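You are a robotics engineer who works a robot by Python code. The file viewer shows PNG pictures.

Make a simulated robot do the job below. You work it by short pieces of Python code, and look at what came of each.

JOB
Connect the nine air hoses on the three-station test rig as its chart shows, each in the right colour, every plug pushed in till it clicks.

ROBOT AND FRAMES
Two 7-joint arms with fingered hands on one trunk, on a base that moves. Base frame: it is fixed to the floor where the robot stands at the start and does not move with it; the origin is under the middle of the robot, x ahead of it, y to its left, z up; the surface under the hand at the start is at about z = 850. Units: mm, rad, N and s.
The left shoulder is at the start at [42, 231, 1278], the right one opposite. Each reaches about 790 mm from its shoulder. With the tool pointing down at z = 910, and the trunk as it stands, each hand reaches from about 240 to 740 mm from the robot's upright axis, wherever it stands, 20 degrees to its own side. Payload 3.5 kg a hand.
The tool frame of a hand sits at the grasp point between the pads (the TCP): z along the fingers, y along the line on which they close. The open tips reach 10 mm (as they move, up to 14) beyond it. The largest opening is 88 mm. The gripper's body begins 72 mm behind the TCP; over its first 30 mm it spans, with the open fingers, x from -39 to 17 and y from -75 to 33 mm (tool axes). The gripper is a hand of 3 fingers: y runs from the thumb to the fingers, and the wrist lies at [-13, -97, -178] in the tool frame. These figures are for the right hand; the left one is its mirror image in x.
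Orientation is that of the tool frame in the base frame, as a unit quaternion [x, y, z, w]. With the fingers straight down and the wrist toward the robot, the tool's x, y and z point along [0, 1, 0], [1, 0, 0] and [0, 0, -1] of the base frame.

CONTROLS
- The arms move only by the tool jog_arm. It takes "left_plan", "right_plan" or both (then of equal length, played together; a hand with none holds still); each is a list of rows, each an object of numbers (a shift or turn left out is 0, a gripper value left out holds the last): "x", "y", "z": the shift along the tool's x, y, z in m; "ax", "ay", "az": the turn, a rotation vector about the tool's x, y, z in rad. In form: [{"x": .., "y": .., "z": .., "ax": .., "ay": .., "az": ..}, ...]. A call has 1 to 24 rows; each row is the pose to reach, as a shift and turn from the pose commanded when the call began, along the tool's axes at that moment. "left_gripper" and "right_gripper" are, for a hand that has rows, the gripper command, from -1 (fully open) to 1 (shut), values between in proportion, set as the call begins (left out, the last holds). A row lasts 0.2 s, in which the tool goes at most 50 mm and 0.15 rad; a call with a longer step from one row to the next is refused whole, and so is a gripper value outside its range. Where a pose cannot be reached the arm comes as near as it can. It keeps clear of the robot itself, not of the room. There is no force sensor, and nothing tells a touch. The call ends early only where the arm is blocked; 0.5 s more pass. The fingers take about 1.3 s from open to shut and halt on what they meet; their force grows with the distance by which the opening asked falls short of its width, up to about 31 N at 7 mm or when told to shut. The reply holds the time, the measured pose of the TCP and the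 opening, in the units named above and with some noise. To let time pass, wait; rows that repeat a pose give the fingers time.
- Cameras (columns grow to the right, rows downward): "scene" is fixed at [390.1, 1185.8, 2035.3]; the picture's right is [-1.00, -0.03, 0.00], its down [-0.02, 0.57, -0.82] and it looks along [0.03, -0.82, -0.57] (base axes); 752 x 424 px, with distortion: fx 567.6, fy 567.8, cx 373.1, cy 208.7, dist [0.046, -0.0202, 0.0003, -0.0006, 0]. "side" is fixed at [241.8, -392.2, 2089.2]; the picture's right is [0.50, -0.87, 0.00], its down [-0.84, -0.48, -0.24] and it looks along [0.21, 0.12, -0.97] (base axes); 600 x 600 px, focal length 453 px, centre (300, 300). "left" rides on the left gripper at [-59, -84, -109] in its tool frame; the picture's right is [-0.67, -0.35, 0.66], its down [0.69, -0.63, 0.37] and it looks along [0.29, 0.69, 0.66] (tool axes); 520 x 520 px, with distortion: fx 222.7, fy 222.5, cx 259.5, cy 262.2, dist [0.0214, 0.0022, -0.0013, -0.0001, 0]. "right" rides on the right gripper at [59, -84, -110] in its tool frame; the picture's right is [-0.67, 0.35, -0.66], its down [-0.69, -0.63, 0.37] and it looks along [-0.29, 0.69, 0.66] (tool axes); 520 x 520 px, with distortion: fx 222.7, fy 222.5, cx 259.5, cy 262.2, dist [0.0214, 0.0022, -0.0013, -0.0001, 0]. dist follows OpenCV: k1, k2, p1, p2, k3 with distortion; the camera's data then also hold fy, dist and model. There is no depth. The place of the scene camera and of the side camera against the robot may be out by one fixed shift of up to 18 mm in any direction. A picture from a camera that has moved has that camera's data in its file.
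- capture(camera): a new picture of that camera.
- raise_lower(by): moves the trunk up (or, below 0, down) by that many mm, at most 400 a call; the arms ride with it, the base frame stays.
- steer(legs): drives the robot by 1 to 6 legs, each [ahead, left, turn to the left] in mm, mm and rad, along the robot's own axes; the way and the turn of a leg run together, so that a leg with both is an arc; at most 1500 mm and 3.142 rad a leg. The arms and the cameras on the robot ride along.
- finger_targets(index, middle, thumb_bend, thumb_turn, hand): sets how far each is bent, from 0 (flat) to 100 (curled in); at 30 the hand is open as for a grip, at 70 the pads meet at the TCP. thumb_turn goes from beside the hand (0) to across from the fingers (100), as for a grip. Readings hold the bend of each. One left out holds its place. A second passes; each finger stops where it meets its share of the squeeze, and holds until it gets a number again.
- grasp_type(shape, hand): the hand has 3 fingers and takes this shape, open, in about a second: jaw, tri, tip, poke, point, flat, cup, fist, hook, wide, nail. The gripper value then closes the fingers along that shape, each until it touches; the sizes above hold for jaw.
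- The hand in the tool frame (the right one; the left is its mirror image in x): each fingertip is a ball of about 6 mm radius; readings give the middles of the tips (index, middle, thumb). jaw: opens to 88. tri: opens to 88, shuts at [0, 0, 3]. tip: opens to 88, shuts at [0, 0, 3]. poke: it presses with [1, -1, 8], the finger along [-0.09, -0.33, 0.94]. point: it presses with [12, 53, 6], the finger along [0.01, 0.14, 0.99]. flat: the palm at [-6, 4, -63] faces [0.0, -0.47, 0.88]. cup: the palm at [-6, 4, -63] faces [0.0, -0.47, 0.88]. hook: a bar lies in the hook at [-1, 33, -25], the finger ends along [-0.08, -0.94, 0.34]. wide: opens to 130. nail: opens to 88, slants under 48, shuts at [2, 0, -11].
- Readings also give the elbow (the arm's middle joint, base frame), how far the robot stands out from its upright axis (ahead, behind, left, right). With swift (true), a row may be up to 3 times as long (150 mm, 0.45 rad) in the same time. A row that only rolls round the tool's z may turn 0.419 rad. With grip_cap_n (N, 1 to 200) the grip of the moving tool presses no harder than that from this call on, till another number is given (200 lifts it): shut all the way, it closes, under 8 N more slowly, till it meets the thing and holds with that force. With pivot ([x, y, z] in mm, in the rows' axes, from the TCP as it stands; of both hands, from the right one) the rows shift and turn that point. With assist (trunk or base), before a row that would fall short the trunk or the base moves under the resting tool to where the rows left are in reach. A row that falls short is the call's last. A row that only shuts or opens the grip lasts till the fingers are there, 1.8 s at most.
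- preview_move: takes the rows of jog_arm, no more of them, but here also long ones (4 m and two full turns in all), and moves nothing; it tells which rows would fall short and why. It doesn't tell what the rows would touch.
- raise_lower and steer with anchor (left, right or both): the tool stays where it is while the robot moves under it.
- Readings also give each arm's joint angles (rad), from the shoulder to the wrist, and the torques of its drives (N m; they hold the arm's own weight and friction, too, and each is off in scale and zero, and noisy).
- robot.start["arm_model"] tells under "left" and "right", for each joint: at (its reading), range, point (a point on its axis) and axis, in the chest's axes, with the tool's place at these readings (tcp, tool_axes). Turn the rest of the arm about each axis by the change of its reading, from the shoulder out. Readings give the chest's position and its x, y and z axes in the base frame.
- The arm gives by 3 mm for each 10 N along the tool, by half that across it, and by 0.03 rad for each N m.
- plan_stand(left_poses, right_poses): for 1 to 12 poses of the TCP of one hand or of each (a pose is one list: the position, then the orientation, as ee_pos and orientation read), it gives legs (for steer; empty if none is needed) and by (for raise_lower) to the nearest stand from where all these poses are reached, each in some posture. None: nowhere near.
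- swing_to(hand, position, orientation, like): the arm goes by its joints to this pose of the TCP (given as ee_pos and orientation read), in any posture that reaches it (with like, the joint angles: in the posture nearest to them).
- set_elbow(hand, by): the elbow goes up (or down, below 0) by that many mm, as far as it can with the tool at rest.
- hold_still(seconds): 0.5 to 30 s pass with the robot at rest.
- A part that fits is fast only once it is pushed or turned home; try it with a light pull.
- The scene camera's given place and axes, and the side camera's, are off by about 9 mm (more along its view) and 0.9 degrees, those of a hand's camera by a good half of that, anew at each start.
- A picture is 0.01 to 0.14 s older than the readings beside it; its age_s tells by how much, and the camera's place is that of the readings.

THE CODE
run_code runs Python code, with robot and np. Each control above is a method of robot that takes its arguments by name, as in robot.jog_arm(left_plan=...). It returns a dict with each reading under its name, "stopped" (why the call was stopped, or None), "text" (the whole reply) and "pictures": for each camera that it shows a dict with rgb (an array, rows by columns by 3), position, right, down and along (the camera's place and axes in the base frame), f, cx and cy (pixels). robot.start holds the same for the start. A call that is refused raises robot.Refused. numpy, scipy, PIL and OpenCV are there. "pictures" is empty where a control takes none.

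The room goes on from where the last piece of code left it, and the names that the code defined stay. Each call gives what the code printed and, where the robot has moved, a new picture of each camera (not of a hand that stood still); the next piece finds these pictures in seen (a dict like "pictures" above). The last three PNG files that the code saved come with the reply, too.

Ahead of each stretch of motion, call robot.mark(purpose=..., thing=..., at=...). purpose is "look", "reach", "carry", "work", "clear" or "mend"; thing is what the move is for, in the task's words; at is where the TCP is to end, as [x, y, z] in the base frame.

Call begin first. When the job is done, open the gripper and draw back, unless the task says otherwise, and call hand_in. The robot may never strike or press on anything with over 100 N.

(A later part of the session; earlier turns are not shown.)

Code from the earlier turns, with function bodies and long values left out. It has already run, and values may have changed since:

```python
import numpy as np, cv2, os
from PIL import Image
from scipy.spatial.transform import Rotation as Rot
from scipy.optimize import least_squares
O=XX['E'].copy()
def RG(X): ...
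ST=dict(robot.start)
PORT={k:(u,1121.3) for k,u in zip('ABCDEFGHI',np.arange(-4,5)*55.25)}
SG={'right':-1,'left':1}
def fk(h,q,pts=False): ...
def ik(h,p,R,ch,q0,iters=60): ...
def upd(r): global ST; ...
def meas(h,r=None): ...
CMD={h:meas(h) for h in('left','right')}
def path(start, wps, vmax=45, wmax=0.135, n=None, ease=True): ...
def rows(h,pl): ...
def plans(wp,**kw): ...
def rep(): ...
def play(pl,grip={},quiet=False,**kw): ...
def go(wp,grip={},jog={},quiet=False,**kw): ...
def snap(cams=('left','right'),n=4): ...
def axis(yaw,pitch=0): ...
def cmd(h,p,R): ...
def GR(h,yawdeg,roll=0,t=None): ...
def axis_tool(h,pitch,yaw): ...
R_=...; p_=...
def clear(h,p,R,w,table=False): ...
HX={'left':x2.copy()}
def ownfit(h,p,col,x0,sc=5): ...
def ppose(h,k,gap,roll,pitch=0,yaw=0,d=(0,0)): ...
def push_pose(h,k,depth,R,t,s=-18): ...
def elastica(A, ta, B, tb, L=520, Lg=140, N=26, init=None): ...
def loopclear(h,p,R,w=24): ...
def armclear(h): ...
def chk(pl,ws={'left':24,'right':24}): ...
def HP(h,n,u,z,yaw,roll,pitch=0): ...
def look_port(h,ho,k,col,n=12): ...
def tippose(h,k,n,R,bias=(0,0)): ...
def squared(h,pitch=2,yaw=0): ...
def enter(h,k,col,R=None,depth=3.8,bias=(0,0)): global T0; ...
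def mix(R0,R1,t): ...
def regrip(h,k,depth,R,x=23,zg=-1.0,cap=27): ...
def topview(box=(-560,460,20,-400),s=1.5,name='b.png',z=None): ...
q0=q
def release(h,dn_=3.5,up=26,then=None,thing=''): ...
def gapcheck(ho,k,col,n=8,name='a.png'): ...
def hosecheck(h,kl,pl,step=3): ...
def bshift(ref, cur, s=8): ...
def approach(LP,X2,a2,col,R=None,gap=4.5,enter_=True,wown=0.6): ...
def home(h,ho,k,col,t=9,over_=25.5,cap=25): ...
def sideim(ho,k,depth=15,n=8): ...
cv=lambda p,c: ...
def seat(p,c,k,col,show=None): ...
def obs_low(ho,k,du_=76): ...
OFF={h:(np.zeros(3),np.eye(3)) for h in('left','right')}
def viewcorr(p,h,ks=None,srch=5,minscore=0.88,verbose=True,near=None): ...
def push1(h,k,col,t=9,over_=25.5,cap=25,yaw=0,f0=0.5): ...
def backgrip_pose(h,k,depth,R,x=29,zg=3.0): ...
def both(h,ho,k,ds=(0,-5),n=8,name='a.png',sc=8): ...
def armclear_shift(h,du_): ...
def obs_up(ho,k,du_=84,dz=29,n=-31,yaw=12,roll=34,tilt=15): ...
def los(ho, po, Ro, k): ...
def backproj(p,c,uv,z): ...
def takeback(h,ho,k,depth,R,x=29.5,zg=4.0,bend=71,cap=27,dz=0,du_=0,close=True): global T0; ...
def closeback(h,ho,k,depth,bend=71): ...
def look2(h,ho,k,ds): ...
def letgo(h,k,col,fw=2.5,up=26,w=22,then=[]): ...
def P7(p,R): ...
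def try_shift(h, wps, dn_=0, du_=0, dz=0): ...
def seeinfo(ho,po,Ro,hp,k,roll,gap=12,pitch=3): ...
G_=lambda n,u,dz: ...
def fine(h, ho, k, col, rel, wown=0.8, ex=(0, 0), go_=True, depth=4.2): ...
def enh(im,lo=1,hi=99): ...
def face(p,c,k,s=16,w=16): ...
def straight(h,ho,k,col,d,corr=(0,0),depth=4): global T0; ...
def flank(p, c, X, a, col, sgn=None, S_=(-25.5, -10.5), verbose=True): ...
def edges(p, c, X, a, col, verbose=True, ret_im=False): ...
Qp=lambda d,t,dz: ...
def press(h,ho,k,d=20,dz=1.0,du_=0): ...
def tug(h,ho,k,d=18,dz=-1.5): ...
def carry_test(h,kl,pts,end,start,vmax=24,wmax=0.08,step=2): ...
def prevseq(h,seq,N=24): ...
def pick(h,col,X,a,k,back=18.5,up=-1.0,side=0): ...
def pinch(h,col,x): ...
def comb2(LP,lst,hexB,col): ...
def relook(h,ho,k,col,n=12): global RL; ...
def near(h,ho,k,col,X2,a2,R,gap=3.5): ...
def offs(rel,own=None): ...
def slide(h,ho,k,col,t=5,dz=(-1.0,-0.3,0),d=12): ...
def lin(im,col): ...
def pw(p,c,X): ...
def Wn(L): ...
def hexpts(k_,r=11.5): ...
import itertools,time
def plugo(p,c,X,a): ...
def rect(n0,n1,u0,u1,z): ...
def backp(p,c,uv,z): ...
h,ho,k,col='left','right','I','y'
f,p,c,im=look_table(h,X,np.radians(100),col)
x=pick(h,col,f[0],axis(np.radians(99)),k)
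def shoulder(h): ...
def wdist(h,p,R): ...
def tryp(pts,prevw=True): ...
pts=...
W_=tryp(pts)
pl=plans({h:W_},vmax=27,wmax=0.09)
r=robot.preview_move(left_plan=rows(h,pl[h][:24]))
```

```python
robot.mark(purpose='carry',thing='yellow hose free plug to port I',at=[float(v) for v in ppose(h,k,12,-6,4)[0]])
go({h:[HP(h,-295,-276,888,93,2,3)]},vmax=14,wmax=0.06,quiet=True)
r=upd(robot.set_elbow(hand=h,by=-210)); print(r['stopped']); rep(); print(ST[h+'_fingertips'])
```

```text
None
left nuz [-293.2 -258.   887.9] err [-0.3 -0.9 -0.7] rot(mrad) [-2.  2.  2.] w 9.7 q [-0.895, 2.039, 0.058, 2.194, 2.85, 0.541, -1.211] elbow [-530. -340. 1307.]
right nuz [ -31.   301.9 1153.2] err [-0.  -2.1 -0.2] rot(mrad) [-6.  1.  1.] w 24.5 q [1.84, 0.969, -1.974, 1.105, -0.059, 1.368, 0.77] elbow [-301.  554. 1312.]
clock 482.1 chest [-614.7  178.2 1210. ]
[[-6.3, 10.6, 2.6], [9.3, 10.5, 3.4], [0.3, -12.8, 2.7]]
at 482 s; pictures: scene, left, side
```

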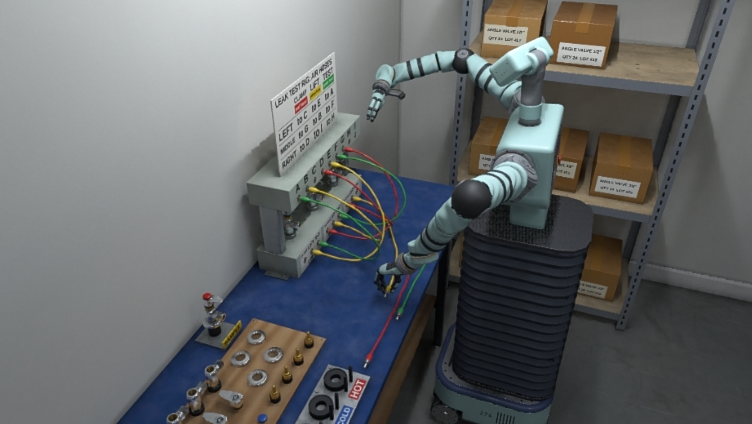

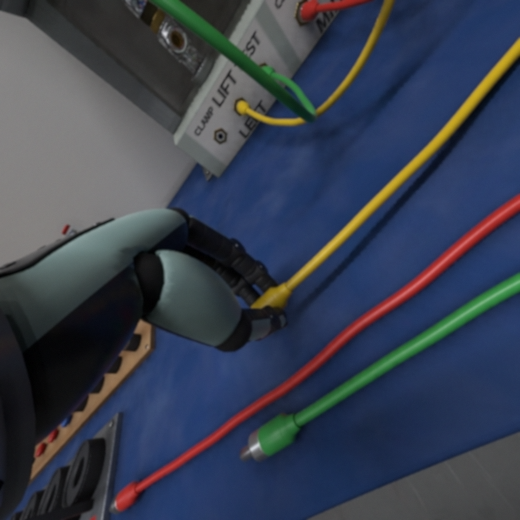

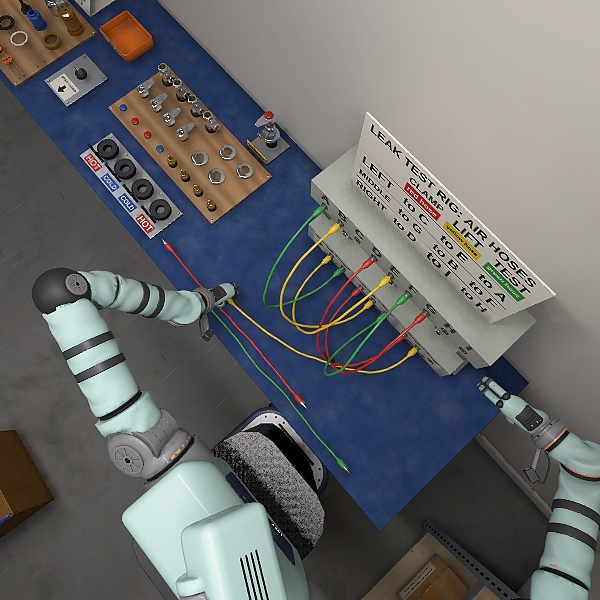

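```python
def okseq(h,pl):
    idx=np.unique(np.linspace(0,len(pl)-1,min(len(pl),24)).round().astype(int))
    t=robot.preview_move(**{h+'_plan':rows(h,[pl[i] for i in idx])})['text'].split('\n')[0]
    return 'OK' if 'every row' in t else t[t.find('(row'):][:70]
def rend(h,kl,pl,step=3):
    init=None; out=[]
    for p,R in pl[::step]:
        X=RG(p+R@HX[h][:3]); a=RG(O+R@axis_tool(h,*HX[h][3:])); Q=elastica((-36,*PORT[kl]),(-1,0,0),X-36*a,a,L=542,Lg=160,init=init); D=np.diff(Q,axis=0); init=D/np.linalg.norm(D,axis=1,keepdims=True)
        out.append(10.4/max(np.linalg.norm(init[-1]-a),1e-4))
    return round(min(out))
tail=[(-132,130,1180,2,-6,22),(-85,205,1150,-4,-6,12),(-48,219,1126,-2,-6,6)]
cands={'a':[(-263,-240,995,62,2,14),(-208,-160,1110,36,-2,21),(-165,-20,1176,16,-5,24)],
'b':[(-262,-222,995,66,2,16),(-208,-135,1108,41,-2,24),(-170,-5,1174,19,-5,26)],
'c':[(-262,-222,995,66,8,16),(-208,-135,1108,41,10,24),(-170,-5,1174,19,5,26)],
'd':[(-262,-222,995,66,-6,16),(-208,-135,1108,41,-12,24),(-170,-5,1174,19,-10,26)],
'e':[(-266,-230,1000,68,2,18),(-200,-150,1120,44,-2,27),(-155,-20,1185,20,-5,28)],
'f':[(-266,-230,1000,68,12,18),(-200,-150,1120,44,14,27),(-155,-20,1185,20,8,28)],
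'g':[(-266,-230,1000,68,-10,18),(-200,-150,1120,44,-14,27),(-155,-20,1185,20,-12,28)]}
for nm,c_ in cands.items():
    W_=[HP(h,*p_) for p_ in c_+tail]+[ppose(h,k,12,-6,4)]; pl=path(CMD[h],W_,vmax=27,wmax=0.09)
    print(nm,len(pl),'wd',int(min(wdist(h,*q) for q in pl)),'loop',min(loopclear(h,*q,9)[0][0] for q in pl),'R',rend(h,'R2',pl),'|',okseq(h,pl[:24]),'|',okseq(h,pl+[push_pose(h,k,22,GR(h,0,-6,5),0)]))
```

```text
a 31 wd 282 loop 18 R 104 | (row 22: joint 1, 2 at its end (1 is at the shoulder); short by 6.0 mm | (row 17: joint 1, 2 at its end (1 is at the shoulder); short by 33.0 m
b 30 wd 258 loop 14 R 134 | (row 10: joint 2, 5 at its end (1 is at the shoulder); short by 10.0 m | (row 8: joint 2, 5 at its end (1 is at the shoulder); short by 10.0 mm
c 30 wd 256 loop 15 R 133 | OK | (row 17: joint 2 at its end (1 is at the shoulder); short by 21.0 mm a
d 30 wd 268 loop 12 R 133 | (row 7: joint 2, 5 at its end (1 is at the shoulder); short by 22.0 mm | (row 6: joint 2, 5 at its end (1 is at the shoulder); short by 47.0 mm
e 30 wd 253 loop 19 R 143 | (row 9: joint 2, 5 at its end (1 is at the shoulder); short by 10.0 mm | (row 7: joint 2, 5 at its end (1 is at the shoulder); short by 10.0 mm
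f 31 wd 250 loop 21 R 139 | OK | OK
g 30 wd 269 loop 17 R 143 | (row 5: joint 2, 5 at its end (1 is at the shoulder); short by 9.0 mm  | (row 4: joint 2, 5 at its end (1 is at the shoulder); short by 9.0 mm
at 482 s; pictures: scene, side
```

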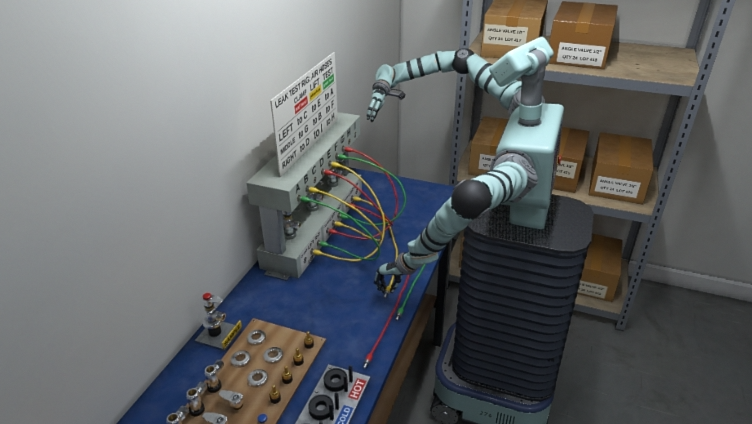

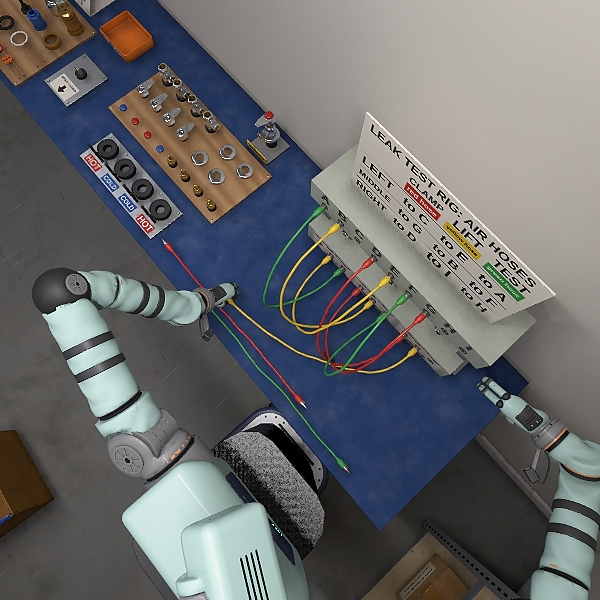

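```python
tail2=[(-132,130,1180,2,0,22),(-85,205,1150,-4,-5,12),(-48,219,1126,-2,-6,6)]
cands={}
for r1,r2,r3 in((12,14,8),(16,20,12),(20,24,14),(24,28,16)):
    for dn_ in (0,8):
        cands[(r1,r2,r3,dn_)]=[(-266+dn_,-230,1000,68,r1,18),(-200+dn_,-150,1120,44,r2,27),(-155,-20,1185,20,r3,28)]
for nm,c_ in cands.items():
    W_=[HP(h,*p_) for p_ in c_+tail2]+[ppose(h,k,12,-6,4)]; pl=path(CMD[h],W_,vmax=27,wmax=0.09)
    print(nm,len(pl),'wd',int(min(wdist(h,*q) for q in pl)),'loop',min(loopclear(h,*q,9)[0][0] for q in pl),'R',rend(h,'R2',pl),'|',okseq(h,pl[:24]),'|',okseq(h,pl+[push_pose(h,k,22,GR(h,0,-6,5),0)]))
```

```text
(12, 14, 8, 0) 31 wd 250 loop 21 R 140 | OK | OK
(12, 14, 8, 8) 31 wd 256 loop 13 R 143 | (row 23: joint 2 at its end (1 is at the shoulder); short by 10.0 mm a | (row 17: joint 1, 2 at its end (1 is at the shoulder); short by 10.0 m
(16, 20, 12, 0) 31 wd 252 loop 21 R 140 | (row 23: joint 1, 2 at its end (1 is at the shoulder); short by 5.0 mm | (row 17: joint 1, 2 at its end (1 is at the shoulder); short by 5.0 mm
(16, 20, 12, 8) 31 wd 258 loop 13 R 144 | (row 23: joint 1, 2 at its end (1 is at the shoulder); short by 6.0 mm | (row 17: joint 1, 2 at its end (1 is at the shoulder); short by 6.0 mm
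(20, 24, 14, 0) 32 wd 255 loop 23 R 141 | (row 24: joint 1, 2 at its end (1 is at the shoulder); short by 9.0 mm | (row 18: joint 1, 2 at its end (1 is at the shoulder); short by 36.0 m
(20, 24, 14, 8) 32 wd 261 loop 15 R 146 | (row 24: joint 1, 2 at its end (1 is at the shoulder); short by 10.0 m | (row 18: joint 1, 2 at its end (1 is at the shoulder); short by 36.0 m
(24, 28, 16, 0) 32 wd 259 loop 22 R 142 | (row 24: joint 2 at its end (1 is at the shoulder); short by 6.0 mm an | (row 18: joint 1, 2 at its end (1 is at the shoulder); short by 32.0 m
(24, 28, 16, 8) 32 wd 264 loop 14 R 147 | (row 24: joint 1, 2 at its end (1 is at the shoulder); short by 6.0 mm | (row 18: joint 1, 2 at its end (1 is at the shoulder); short by 33.0 m
at 482 s; pictures: scene, side
```

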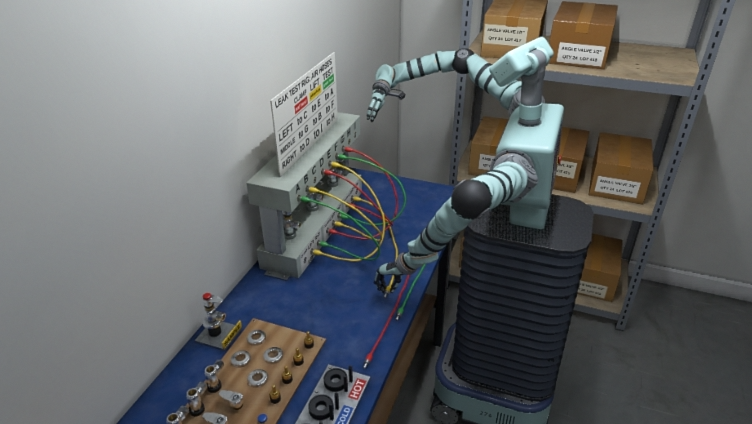

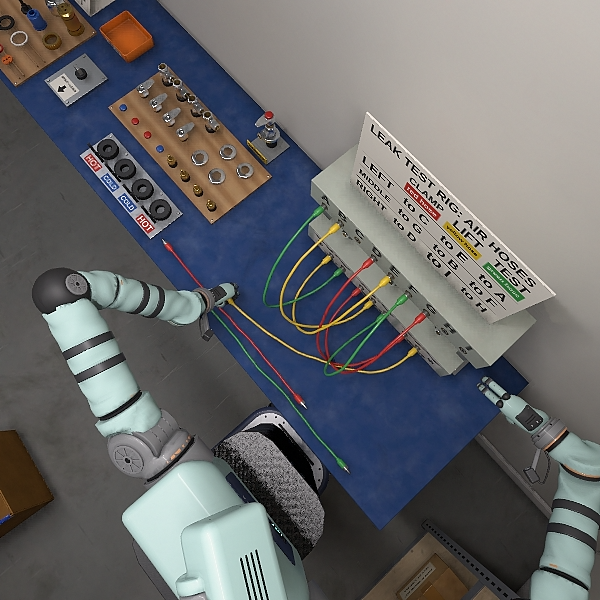

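```python
c_=[(-266,-230,1000,68,15,18),(-200,-150,1120,44,18,27),(-157,-25,1184,21,10,28)]
W_=[HP(h,*p_) for p_ in c_]; pl=plans({h:W_},vmax=27,wmax=0.09); print(len(pl[h]),okseq(h,pl[h])); chk(pl,{'left':9,'right':24})
if okseq(h,pl[h])=='OK':
    play(pl); print(ST[h+'_fingertips'])
    W_=[HP(h,*p_) for p_ in tail2]+[ppose(h,k,12,-6,4)]; pl=plans({h:W_},vmax=27,wmax=0.09); print(okseq(h,pl[h]+[push_pose(h,k,22,GR(h,0,-6,5),0)]))
```

```text
20 OK
left least clearance ((131.0, 'plugE', 'f'), 19) of 20
hand gap 306.0
left loops ((21, 'L3A', 'f'), 8)
left nuz [-173.4  -18.6 1177.6] err [-0.4 -0.7  0.9] rot(mrad) [-5.  3.  3.] w 9.7 q [-0.127, 2.562, 0.218, 2.147, 0.248, 0.33, 1.215] elbow [-510. -223. 1459.]
right nuz [ -31.2  303.2 1153.1] err [-0.2 -0.8 -0.3] rot(mrad) [-6.  1.  1.] w 24.5 q [1.836, 0.969, -1.974, 1.107, -0.058, 1.367, 0.768] elbow [-301.  553. 1314.]
clock 486.6 chest [-614.5  179.1 1211. ]
[[-6.0, 9.3, 3.3], [9.3, 10.5, 3.4], [0.3, -12.8, 2.7]]
(row 6: joint 2 at its end (1 is at the shoulder); short by 22.0 mm an
at 487 s; pictures: scene, left, side
```

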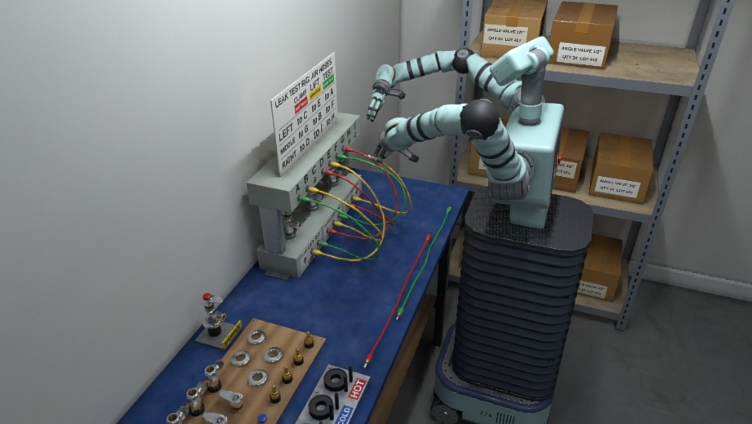

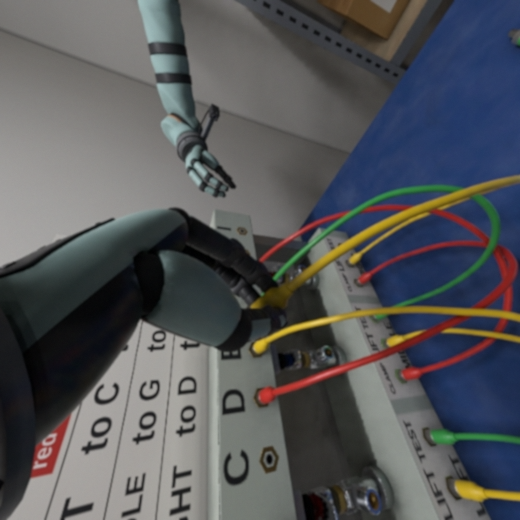

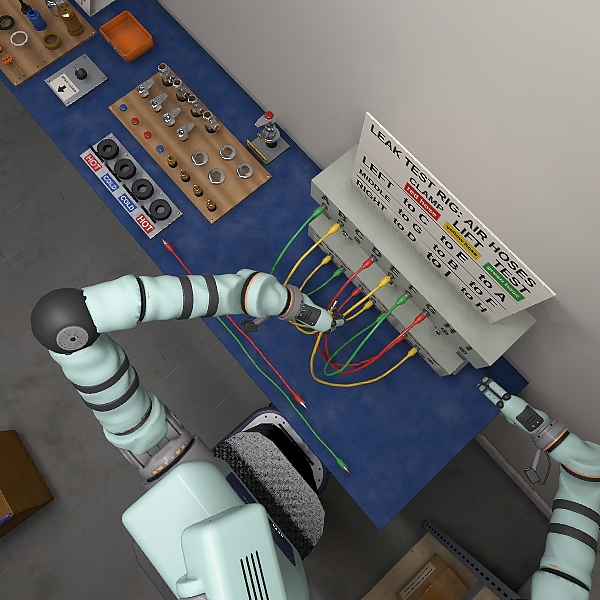

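```python
r=upd(robot.set_elbow(hand=h,by=-190)); print(r['stopped']); rep(); print(ST[h+'_fingertips'])
W_=[HP(h,*p_) for p_ in tail2]+[ppose(h,k,12,-6,4)]; pl=plans({h:W_},vmax=27,wmax=0.09); print(okseq(h,pl[h]+[push_pose(h,k,22,GR(h,0,-6,5),0)])); chk(pl,{'left':9,'right':24})
```

```text
None
left nuz [-173.8  -17.9 1176.9] err [-0.8  0.1  0.2] rot(mrad) [-4. -1. -0.] w 10.4 q [-1.122, 2.157, 1.44, 2.103, -1.375, 0.674, 2.395] elbow [-485. -312. 1338.]
right nuz [ -31.   302.8 1153. ] err [ 0.  -1.2 -0.4] rot(mrad) [-6.  1.  1.] w 24.5 q [1.836, 0.969, -1.974, 1.107, -0.058, 1.367, 0.766] elbow [-301.  554. 1316.]
clock 488.7 chest [-614.3  178.8 1211.4]
[[-4.0, 9.9, 3.2], [7.6, 8.8, 2.7], [-0.6, -12.1, 1.6]]
(row 6: joint 2 at its end (1 is at the shoulder); short by 22.0 mm an
left least clearance ((27.3, 'beam', 'p'), 13) of 14
hand gap 24.9
left loops ((68, 'M3F', 't'), 3)
at 489 s; pictures: scene, side
```

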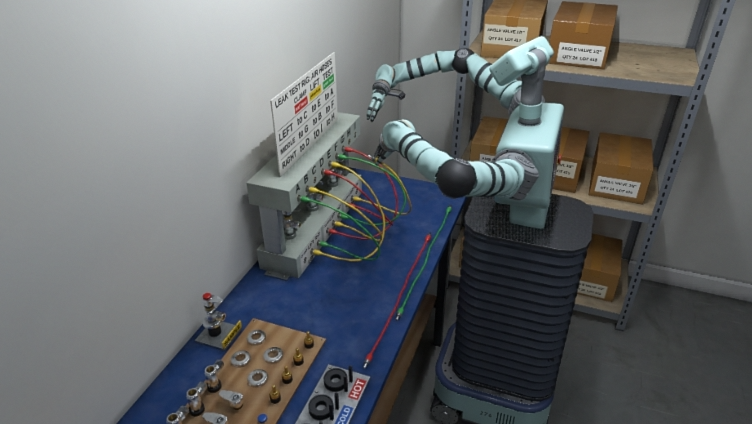

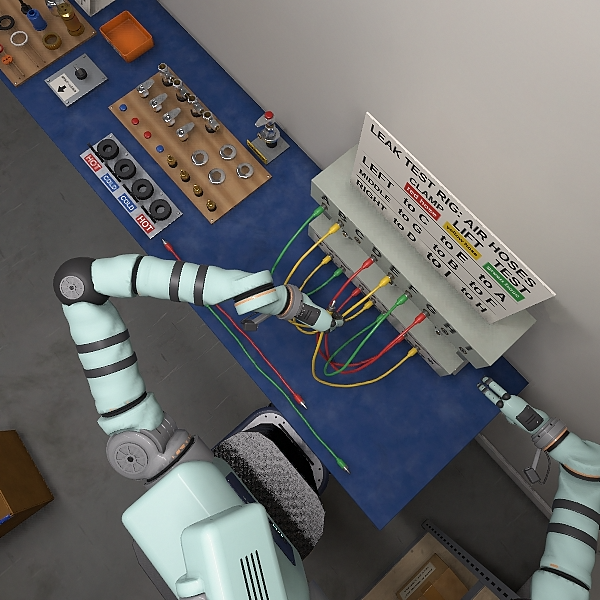

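```python
Es=shoulder(h)+np.array(ST['chest axes']).T@np.array([0,0.956,0.294])*293
def wr_(p,R): return p+R@np.array([13*SG[h],-97,-178.])
print(RG(Es),np.linalg.norm(wr_(*CMD[h])-Es))
res=[]
t0=time.time()
for P_ in [(-190,-95,1160,33,r_,pt) for r_ in(15,28) for pt in (28,)]+[(-200,-125,1140,38,r_,27) for r_ in(8,18,28)]+[(-205,-155,1125,42,r_,27) for r_ in(8,18,28)]+[(-222,-185,1090,50,r_,25) for r_ in(8,18,28)]:
    for r3 in (0,12):
        Wp=[HP(h,*P_),HP(h,-157,-5,1182,19,r3,28)]+[HP(h,*p_) for p_ in tail2[:1]]
        pl=path(CMD[h],Wp,vmax=27,wmax=0.09)
        if len(pl)>24: pl=path(CMD[h],Wp,vmax=27,wmax=0.09,n=24)
        print(P_,r3,len(pl),'E*',int(np.linalg.norm(wr_(*Wp[0])-Es)),'wd',int(wdist(h,*Wp[0])),'loop',min(loopclear(h,*q,9)[0][0] for q in pl),okseq(h,pl))
print(time.time()-t0)
```

```text
[-570.53 -339.48 1295.63] 375.16053922933776
(-190, -95, 1160, 33, 15, 28) 0 13 E* 297 wd 289 loop 62 (row 11: joint 2 at its end (1 is at the shoulder); short by 19.0 mm a
(-190, -95, 1160, 33, 15, 28) 12 13 E* 297 wd 289 loop 63 (row 11: joint 2 at its end (1 is at the shoulder); short by 8.0 mm an
(-190, -95, 1160, 33, 28, 28) 0 15 E* 280 wd 295 loop 63 (row 13: joint 2 at its end (1 is at the shoulder); short by 19.0 mm a
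(-190, -95, 1160, 33, 28, 28) 12 14 E* 280 wd 295 loop 64 OK
(-200, -125, 1140, 38, 8, 27) 0 16 E* 290 wd 280 loop 63 (row 14: joint 2 at its end (1 is at the shoulder); short by 18.0 mm a
(-200, -125, 1140, 38, 8, 27) 12 16 E* 290 wd 280 loop 63 (row 14: joint 2 at its end (1 is at the shoulder); short by 6.0 mm an
(-200, -125, 1140, 38, 18, 27) 0 16 E* 270 wd 281 loop 63 (row 14: joint 1, 2 at its end (1 is at the shoulder); short by 17.0 m
(-200, -125, 1140, 38, 18, 27) 12 16 E* 270 wd 281 loop 63 (row 14: joint 1, 2 at its end (1 is at the shoulder); short by 7.0 mm
(-200, -125, 1140, 38, 28, 27) 0 17 E* 259 wd 287 loop 63 (row 15: joint 1, 2 at its end (1 is at the shoulder); short by 17.0 m
(-200, -125, 1140, 38, 28, 27) 12 16 E* 259 wd 287 loop 63 OK
(-205, -155, 1125, 42, 8, 27) 0 18 E* 273 wd 278 loop 60 (row 16: joint 1, 2 at its end (1 is at the shoulder); short by 15.0 m
(-205, -155, 1125, 42, 8, 27) 12 18 E* 273 wd 278 loop 61 OK
(-205, -155, 1125, 42, 18, 27) 0 18 E* 254 wd 281 loop 63 (row 16: joint 2 at its end (1 is at the shoulder); short by 16.0 mm a
(-205, -155, 1125, 42, 18, 27) 12 18 E* 254 wd 281 loop 63 OK
(-205, -155, 1125, 42, 28, 27) 0 18 E* 244 wd 289 loop 63 (row 16: joint 2 at its end (1 is at the shoulder); short by 16.0 mm a
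(-205, -155, 1125, 42, 28, 27) 12 18 E* 244 wd 289 loop 63 OK
(-222, -185, 1090, 50, 8, 25) 0 22 E* 255 wd 266 loop 45 (row 20: joint 2 at its end (1 is at the shoulder); short by 17.0 mm a
(-222, -185, 1090, 50, 8, 25) 12 22 E* 255 wd 266 loop 45 (row 20: joint 2 at its end (1 is at the shoulder); short by 6.0 mm an
(-222, -185, 1090, 50, 18, 25) 0 22 E* 238 wd 268 loop 46 (row 20: joint 2 at its end (1 is at the shoulder); short by 17.0 mm a
(-222, -185, 1090, 50, 18, 25) 12 22 E* 238 wd 268 loop 46 (row 20: joint 1, 2 at its end (1 is at the shoulder); short by 7.0 mm
(-222, -185, 1090, 50, 28, 25) 0 22 E* 230 wd 277 loop 47 (row 20: joint 2 at its end (1 is at the shoulder); short by 18.0 mm a
(-222, -185, 1090, 50, 28, 25) 12 22 E* 230 wd 277 loop 47 OK
20.275163412094116
at 489 s; pictures: scene, side
```

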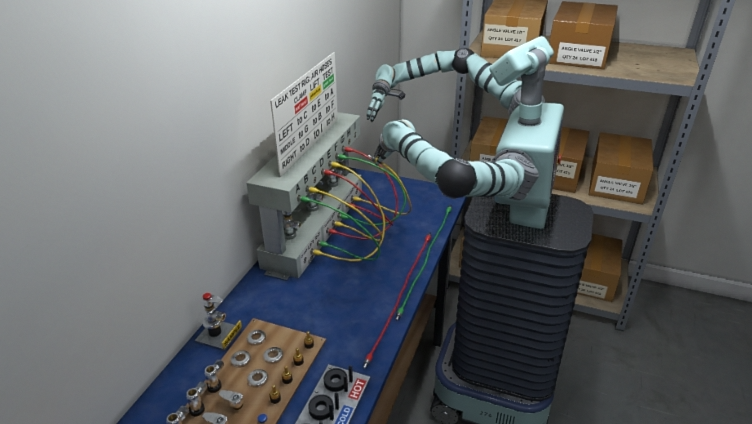

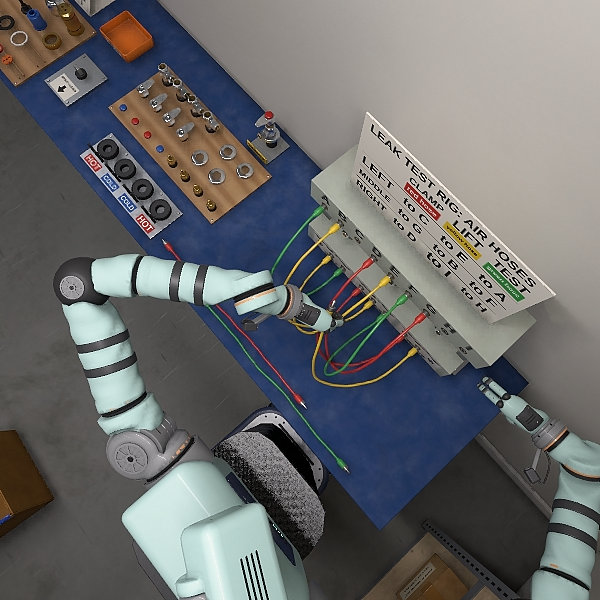

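```python
AM=robot.start['arm_model'][h]; RNG=np.array(AM['range'])
def fkw(h,q):
    p,R,_,_=fk(h,q,True); Ca=np.array(ST['chest axes']).T; return np.array(ST['chest position'])+Ca@p,Ca@R
q0=np.array(ST[h+'_joint angles']); p_,R_=fkw(h,q0); print(RG(p_),RG(meas(h)[0]),Rot.from_matrix(R_@meas(h)[1].T).magnitude())
def ik(h,P,qs,fix=None):
    RN=np.array(robot.start['arm_model'][h]['range'])
    def r(q):
        p,R=fkw(h,q); e=np.r_[(p-P[0]),200*Rot.from_matrix(R@P[1].T).as_rotvec(),0.05*(q-qs)]
        return np.r_[e,300*(q[fix[0]]-fix[1])] if fix else e
    s=least_squares(r,np.clip(qs,RN[:,0]+1e-3,RN[:,1]-1e-3),bounds=(RN[:,0],RN[:,1])); return s.x,np.linalg.norm(s.fun[:6])
def elbow(h,q):
    _,_,Ps,_=fk(h,q,True); return RG(np.array(ST['chest position'])+np.array(ST['chest axes']).T@Ps[3])
for P_ in [(-200,-125,1140,38,22,27),(-200,-125,1140,38,30,27),(-205,-155,1125,42,20,27),(-205,-155,1125,42,28,27)]:
    P=HP(h,*P_); qs=q0.copy(); qs[1]=1.7
    for q1 in(-1.1,-0.7,-0.3,0.1):
        qs[2]-=(q1-qs[0]); qs[0]=q1
        q,e=ik(h,P,qs,(0,q1)); qs=q.copy()
        T=[fkw(h,q0+(q-q0)*t) for t in np.linspace(0,1,11)]
        dp=max(np.linalg.norm(T[i][0]-(T[0][0]+(T[-1][0]-T[0][0])*i/10)) for i in range(11)); dr=max(Rot.from_matrix(T[i][1]@mix(T[0][1],T[-1][1],i/10).T).magnitude() for i in range(11))
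        print(P_,q.round(2),'err',round(e,1),'elbow',elbow(h,q).round(),'dev',round(dp),round(np.degrees(dr)),'loop',min(loopclear(h,*t_,9)[0][0] for t_ in T))
```

```text
Traceback (most recent call last):
  File "code324", line 4, in <module>
    q0=np.array(ST[h+'_joint angles']); p_,R_=fkw(h,q0); print(RG(p_),RG(meas(h)[0]),Rot.from_matrix(R_@meas(h)[1].T).magnitude())
                                              ~~~^^^^^^
  File "code324", line 3, in fkw
    p,R,_,_=fk(h,q,True); Ca=np.array(ST['chest axes']).T; return np.array(ST['chest position'])+Ca@p,Ca@R
            ~~^^^^^^^^^^
  File "code9", line 3, in fk
    m=AM[h]; P=np.array(m['point'],float); A=np.array(m['axis'],float); A/=np.linalg.norm(A,axis=1,keepdims=True)
      ~~^^^
KeyError: 'left'
at 489 s; pictures: none, as the robot has not moved
```

```python
AM=robot.start['arm_model']
q0=np.array(ST[h+'_joint angles']); p_,R_=fkw(h,q0); print(RG(p_),RG(meas(h)[0]),Rot.from_matrix(R_@meas(h)[1].T).magnitude())
def ik(h,P,qs,fix=None):
    RN=np.array(AM[h]['range'])
    def r(q):
        p,R=fkw(h,q); e=np.r_[(p-P[0]),200*Rot.from_matrix(R@P[1].T).as_rotvec(),0.05*(q-qs)]
        return np.r_[e,300*(q[fix[0]]-fix[1])] if fix else e
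    s=least_squares(r,np.clip(qs,RN[:,0]+1e-3,RN[:,1]-1e-3),bounds=(RN[:,0],RN[:,1])); return s.x,np.linalg.norm(s.fun[:6])
def elbow(h,q):
    _,_,Ps,_=fk(h,q,True); return RG(np.array(ST['chest position'])+np.array(ST['chest axes']).T@Ps[3])
for P_ in [(-200,-125,1140,38,22,27),(-200,-125,1140,38,30,27),(-205,-155,1125,42,20,27),(-205,-155,1125,42,28,27)]:
    P=HP(h,*P_); qs=q0.copy(); qs[1]=1.7
    for q1 in(-1.1,-0.7,-0.3,0.1):
        qs[2]-=(q1-qs[0]); qs[0]=q1
        q,e=ik(h,P,qs,(0,q1)); qs=q.copy()
        T=[fkw(h,q0+(q-q0)*t) for t in np.linspace(0,1,11)]
        dp=max(np.linalg.norm(T[i][0]-(T[0][0]+(T[-1][0]-T[0][0])*i/10)) for i in range(11)); dr=max(Rot.from_matrix(T[i][1]@mix(T[0][1],T[-1][1],i/10).T).magnitude() for i in range(11))
        print(P_,q.round(2),'err',round(e,1),'elbow',elbow(h,q).round(),'dev',round(dp),round(np.degrees(dr)),'loop',min(loopclear(h,*t_,9)[0][0] for t_ in T))
```

```text
[-175.94  -20.64 1179.23] [-173.81  -17.85 1176.9 ] 0.0040470663026282855
(-200, -125, 1140, 38, 22, 27) [-1.1   1.77  1.16  2.29 -1.33  0.39  2.36] err 0.0 elbow [-588. -353. 1297.] dev 8 1 loop 76
(-200, -125, 1140, 38, 22, 27) [-0.7   1.72  0.82  2.3  -1.44  0.49  2.41] err 0.0 elbow [-588. -359. 1272.] dev 20 3 loop 79
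(-200, -125, 1140, 38, 22, 27) [-0.3   1.57  0.53  2.32 -1.62  0.7   2.43] err 0.0 elbow [-582. -366. 1221.] dev 46 7 loop 79
(-200, -125, 1140, 38, 22, 27) [ 0.1   1.14  0.42  2.35 -2.    1.3   2.27] err 0.0 elbow [-540. -341. 1093.] dev 111 14 loop 78
(-200, -125, 1140, 38, 30, 27) [-1.1   1.74  1.07  2.26 -0.68  0.28  1.69] err 0.0 elbow [-597. -355. 1291.] dev 3 4 loop 78
(-200, -125, 1140, 38, 30, 27) [-0.7   1.66  0.75  2.28 -1.03  0.38  1.97] err 0.0 elbow [-599. -362. 1259.] dev 19 3 loop 78
(-200, -125, 1140, 38, 30, 27) [-0.3   1.46  0.51  2.3  -1.43  0.65  2.18] err 0.0 elbow [-594. -365. 1188.] dev 57 8 loop 78
(-200, -125, 1140, 38, 30, 27) [ 0.1   0.94  0.49  2.33 -1.96  1.36  2.08] err 0.0 elbow [-540. -314. 1043.] dev 133 17 loop 77
(-205, -155, 1125, 42, 20, 27) [-1.1   1.71  1.12  2.29 -1.48  0.41  2.46] err 0.0 elbow [-604. -355. 1290.] dev 12 1 loop 63
(-205, -155, 1125, 42, 20, 27) [-0.7   1.64  0.8   2.31 -1.6   0.56  2.48] err 0.0 elbow [-604. -362. 1254.] dev 27 4 loop 63
(-205, -155, 1125, 42, 20, 27) [-0.3   1.44  0.56  2.33 -1.78  0.85  2.43] err 0.0 elbow [-595. -365. 1185.] dev 59 8 loop 63
(-205, -155, 1125, 42, 20, 27) [ 0.1   0.97  0.51  2.35 -2.18  1.54  2.16] err 0.0 elbow [-540. -319. 1051.] dev 130 16 loop 63
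(-205, -155, 1125, 42, 28, 27) [-1.1   1.67  1.04  2.26 -0.89  0.28  1.87] err 0.0 elbow [-615. -356. 1283.] dev 5 3 loop 63
(-205, -155, 1125, 42, 28, 27) [-0.7   1.57  0.74  2.28 -1.26  0.44  2.13] err 0.0 elbow [-618. -363. 1239.] dev 29 4 loop 63
(-205, -155, 1125, 42, 28, 27) [-0.3   1.32  0.55  2.3  -1.63  0.8   2.21] err 0.0 elbow [-608. -359. 1150.] dev 72 10 loop 63
(-205, -155, 1125, 42, 28, 27) [ 0.1   0.81  0.58  2.33 -2.12  1.56  1.99] err 0.0 elbow [-541. -291. 1012.] dev 149 19 loop 63
at 489 s; pictures: none, as the robot has not moved
```

```python
P=HP(h,-200,-125,1140,38,28,27); qs=np.array([-0.3,1.48,0.52,2.3,-1.47,0.66,2.24]); q,e=ik(h,P,qs,(0,-0.3)); print(q.round(2),e)
robot.mark(purpose='mend',thing='yellow hose free plug: bring the arm into a posture that reaches port I',at=[float(v) for v in P[0]])
r=upd(robot.swing_to(hand=h,position=[float(v) for v in P[0]],orientation=[float(v) for v in Rot.from_matrix(P[1]).as_quat()],like=[float(v) for v in q])); print(r['stopped'])
CMD[h]=P; rep(); print(ST[h+'_fingertips'])
W_=[HP(h,-160,-5,1180,19,14,27)]+[HP(h,*p_) for p_ in tail2]+[ppose(h,k,12,-6,4)]; pl=plans({h:W_},vmax=27,wmax=0.09); print(len(pl[h]),okseq(h,pl[h]+[push_pose(h,k,22,GR(h,0,-6,5),0)])); chk(pl,{'left':9,'right':24})
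```

```text
[-0.3   1.49  0.51  2.31 -1.49  0.66  2.25] 1.0771579284504615e-06
None
left nuz [-213.7 -113.4 1133.3] err [0.1 0.5 0.2] rot(mrad) [4. 1. 1.] w 11.4 q [-0.286, 1.461, 0.496, 2.309, -1.51, 0.675, 2.239] elbow [-594. -363. 1194.]
right nuz [ -31.9  300.9 1153.1] err [-0.9 -3.1 -0.3] rot(mrad) [-6.  1.  1.] w 24.5 q [1.815, 0.962, -1.962, 1.094, -0.068, 1.368, 0.764] elbow [-302.  552. 1315.]
clock 490.5 chest [-616.   178.5 1216.7]
[[-3.7, 10.7, 2.7], [10.1, 10.2, 2.2], [0.1, -10.4, 1.4]]
18 OK
left least clearance ((27.3, 'beam', 'p'), 17) of 18
hand gap 24.9
left loops ((64, 'M3F', 't'), 7)
at 491 s; pictures: scene, left, side
```

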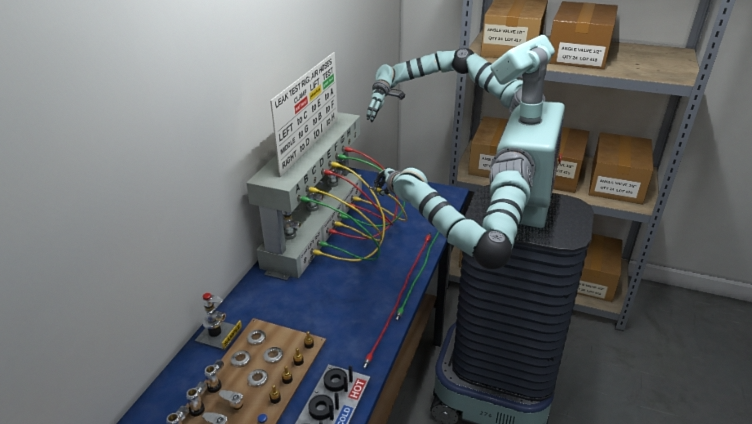

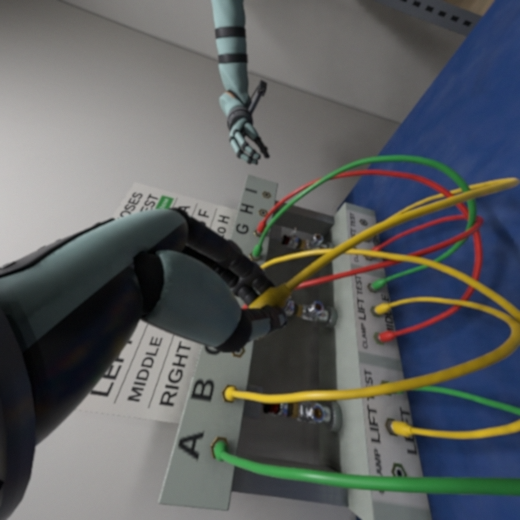

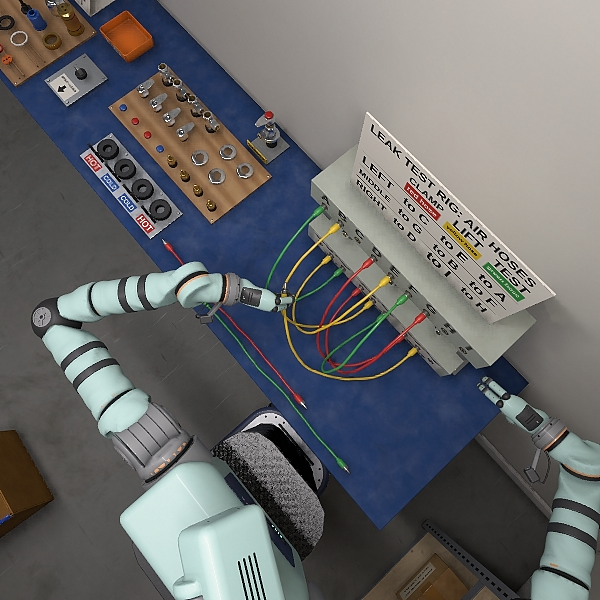

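```python
p=snap((h,),4)[h]; xo,im=ownfit(h,p,col,HX[h]); print(HX[h])
if abs(xo[0])<22.5 and abs(xo[3])<0.2:
    robot.mark(purpose='carry',thing='yellow hose free plug to port I',at=[float(v) for v in W_[-1][0]])
    play(pl); print(ST[h+'_fingertips'],armclear(h))
    LP=look_port(h,ho,k,col,n=16)
else: Image.fromarray(im).save('a.png')
```

```text
left shoulder [19.03 -1.71 -3.49] pitch,yaw [-11.51  -1.7 ] +- [0.53 0.17] at s=-18 [ 1.39 -1.17  0.1 ] rms 0.37
[18.9  -1.72  1.2  -0.02 -0.03]
at 491 s; pictures: a.png
```

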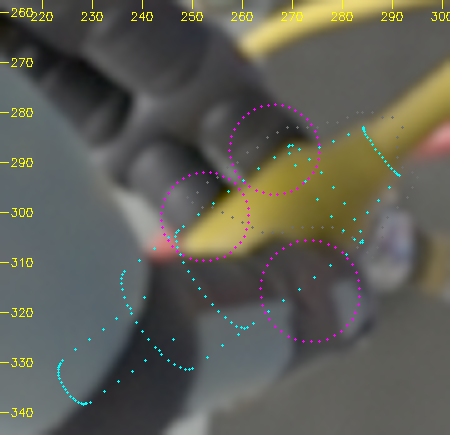

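```python
HX[h]=np.array([19.0,-1.7,-0.8,-0.09,-0.03])
W_=[HP(h,-160,-5,1180,19,14,29)]+[HP(h,*p_) for p_ in [(-132,130,1180,2,0,24),(-85,205,1150,-4,-5,14),(-48,219,1126,-2,-6,7)]]+[ppose(h,k,12,-6,5)]; pl=plans({h:W_},vmax=27,wmax=0.09); ok=okseq(h,pl[h]); print(ok); chk(pl,{'left':9,'right':24})
if ok=='OK':
    robot.mark(purpose='carry',thing='yellow hose free plug to port I',at=[float(v) for v in W_[-1][0]])
    play(pl); print(ST[h+'_fingertips'],armclear(h))
    LP=look_port(h,ho,k,col,n=16)
```

```text
OK
left least clearance ((23.1, 'beam', 'p'), 17) of 18
hand gap 23.5
left loops ((63, 'M3F', 't'), 7)
left nuz [ -45.9  221.4 1121.3] err [0.1 0.1 1. ] rot(mrad) [4. 2. 3.] w 11.1 q [1.71, 0.361, -1.124, 0.791, -1.717, 1.634, 1.827] elbow [-260.  -33. 1266.]
right nuz [ -31.2  303.7 1153.5] err [-0.2 -0.3  0.1] rot(mrad) [-6.  1. -1.] w 24.5 q [1.812, 0.963, -1.962, 1.101, -0.065, 1.361, 0.763] elbow [-303.  554. 1317.]
clock 495.6 chest [-614.3  180.5 1219. ]
[[-5.6, 9.3, 2.3], [8.0, 9.9, 3.0], [-0.3, -11.6, 2.2]] [(131, 'M3F'), (133, 'M1G')]
left sock {'H': 0.95, 'R3': 0.96} shift [-0.08 -1.17  0.76] [ 0.45  0.32 -0.91] res 0.3
right sock {'R3': 0.97} shift [-0.38 -0.03 -0.09] [ 0.38 -0.51  0.66] res 0.1
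left actual [ -45.64  221.09 1120.74] off [ 0.33 -0.12  0.48] [5.58 0.67 0.87]
tip [ -11.67  219.86 1122.95] port [ 220.  1122.4] axis [-0.  5.]
left shoulder [18.6  -1.63 -3.06] pitch,yaw [-14.33  -1.77] +- [0.44 0.17] at s=-18 [ 1.17 -1.07  1.4 ] rms 0.64
own-perp change at tip 2.78 e [-0.04  0.87  0.49] cross e [ 0.08  0.29 -0.95]
at 496 s; pictures: scene, left, side, a.png
```

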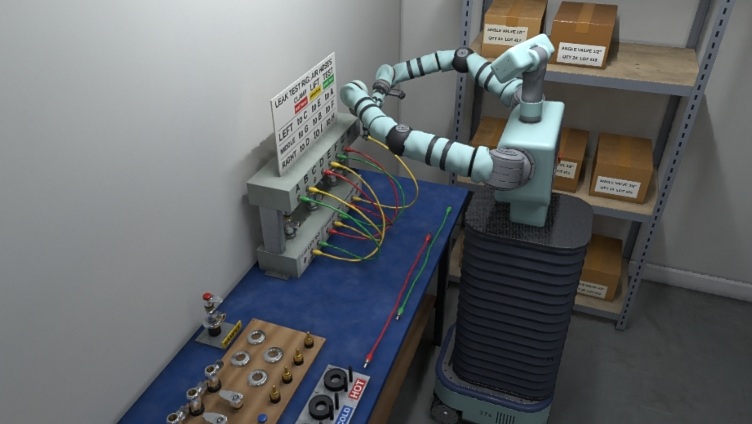

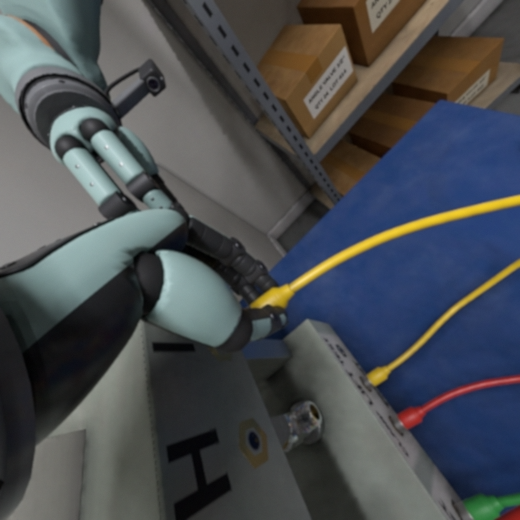

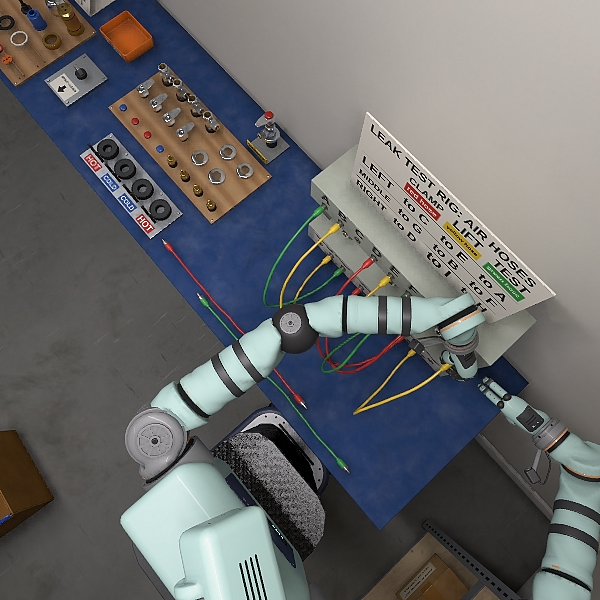

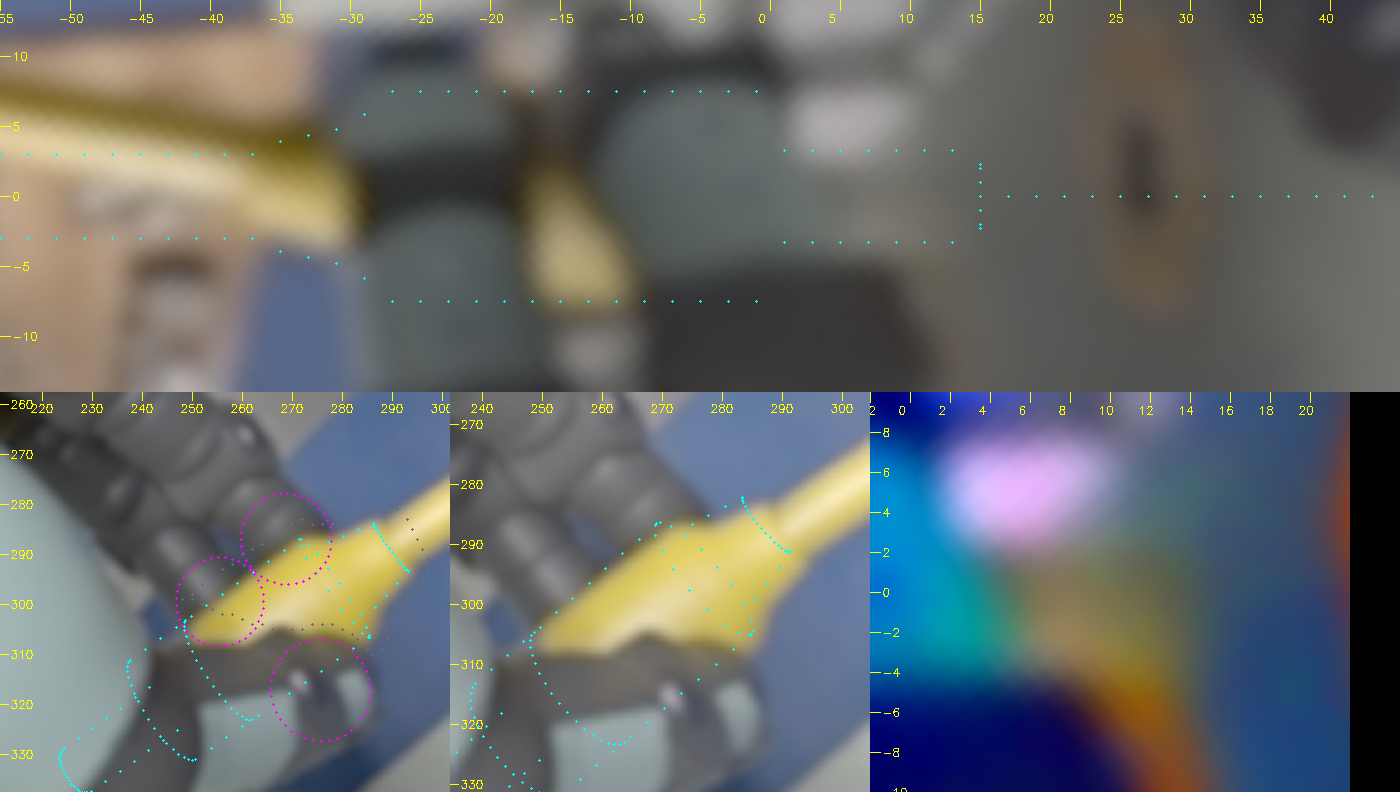

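```python
X2,a2=comb2(LP,[(-34,1.2),(-14,-0.3),(11,-1.5)],2.1,col)
R=squared(h,3.5,0); print(clear(h,*tippose(h,k,-3.5,R),9)[:3],clear(h,*tippose(h,k,4,R),9)[:3],okseq(h,[cmd(h,*tippose(h,k,d,R)) for d in(-3,4)]))
```

```text
socket predicted 1.5 seen 2.1
relief mid [-0.03 -0.03 -0.03 -0.03  0.05] half [4.  4.2 4.4 4.6 4.9] flank [-0.11 -0.06 -0.04 -0.05 -0.04  0.03  0.05  0.02 -0.01 -0.05 -0.08 -0.08 -0.03  0.03  0.04] w [1. 1. 1. 1. 1. 1. 1. 1. 1. 1. 1. 1. 1. 1. 1.]
  flank only: slope 0.2 tip 0.11 | all: slope 0.0 at -20 -0.02 tip 0.01 (toward fingers)
HX [18.88 -2.2  -2.25] [-9.5 -0.4] tip [ -11.91  220.   1125.51] axis [1.8 9.1]
[(8.4, 'beam', 'p'), (20.1, 'chart', 'w'), (73.9, 'colR', 'f')] [(2.2, 'beam', 'f'), (12.6, 'chart', 'w'), (66.8, 'colR', 'f')] (row 2: the arm is stretched; short by 6.0 mm and 0.0 rad; the last po
at 496 s; pictures: scene, side
```

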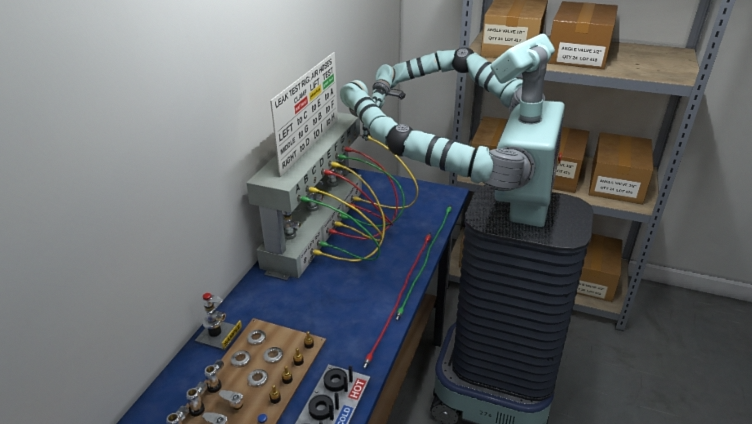

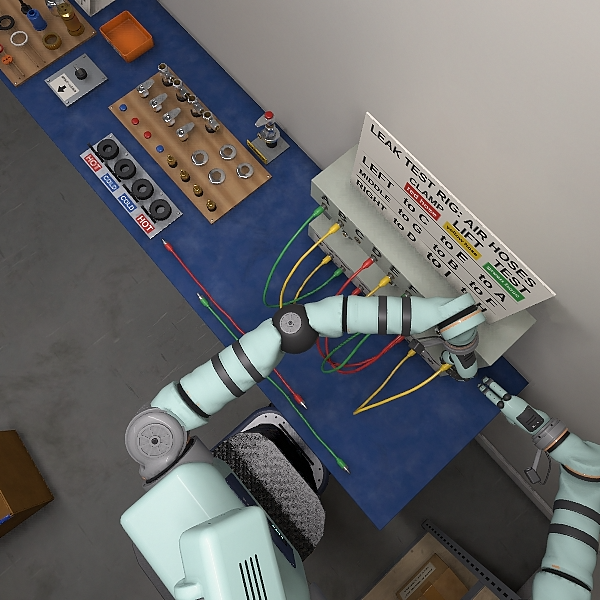

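```python
for roll in(0,6,10):
    for pt in(3.5,4.5):
        R=ppose(h,k,0,roll,pt)[1]; print(roll,pt,clear(h,*tippose(h,k,4.5,R),9)[:3],int(wdist(h,*tippose(h,k,4.5,R))),okseq(h,[cmd(h,*tippose(h,k,d,R)) for d in(-3,5)]+[cmd(h,*push_pose(h,k,12,R,9))]),seeinfo(ho,*meas(ho),h,k,roll,3.5,pt)['occ'],seeinfo(ho,*meas(ho),h,k,roll,3.5,pt)['sin'])
```

```text
0 3.5 [(2.3, 'beam', 'f'), (11.5, 'chart', 'w'), (67.1, 'colR', 'f')] 612 OK [ 5.6  6.6  2.7 -1.2  3.4 14.1] 0.94
0 4.5 [(3.2, 'beam', 'f'), (14.5, 'chart', 'w'), (66.9, 'colR', 'f')] 609 OK [ 5.6  6.7  2.7 -1.1  3.  13.9] 0.94
6 3.5 [(2.8, 'beam', 'f'), (10.8, 'chart', 'w'), (67.5, 'colR', 'f')] 606 OK [ 5.6  7.7  3.7 -0.3  3.9 14.3] 0.9
6 4.5 [(3.8, 'beam', 'f'), (13.7, 'chart', 'w'), (67.3, 'colR', 'f')] 603 OK [ 5.6  7.7  3.7 -0.4  3.5 14. ] 0.9
10 3.5 [(3.1, 'beam', 'f'), (10.3, 'chart', 'w'), (67.6, 'plugG', 't')] 602 OK [ 5.6  7.7  4.3  0.5  3.9 14.6] 0.87
10 4.5 [(4.0, 'beam', 'f'), (13.1, 'chart', 'w'), (67.4, 'plugG', 't')] 600 OK [ 5.6  7.7  4.3  0.4  3.7 14.2] 0.86
at 496 s; pictures: scene, side
```

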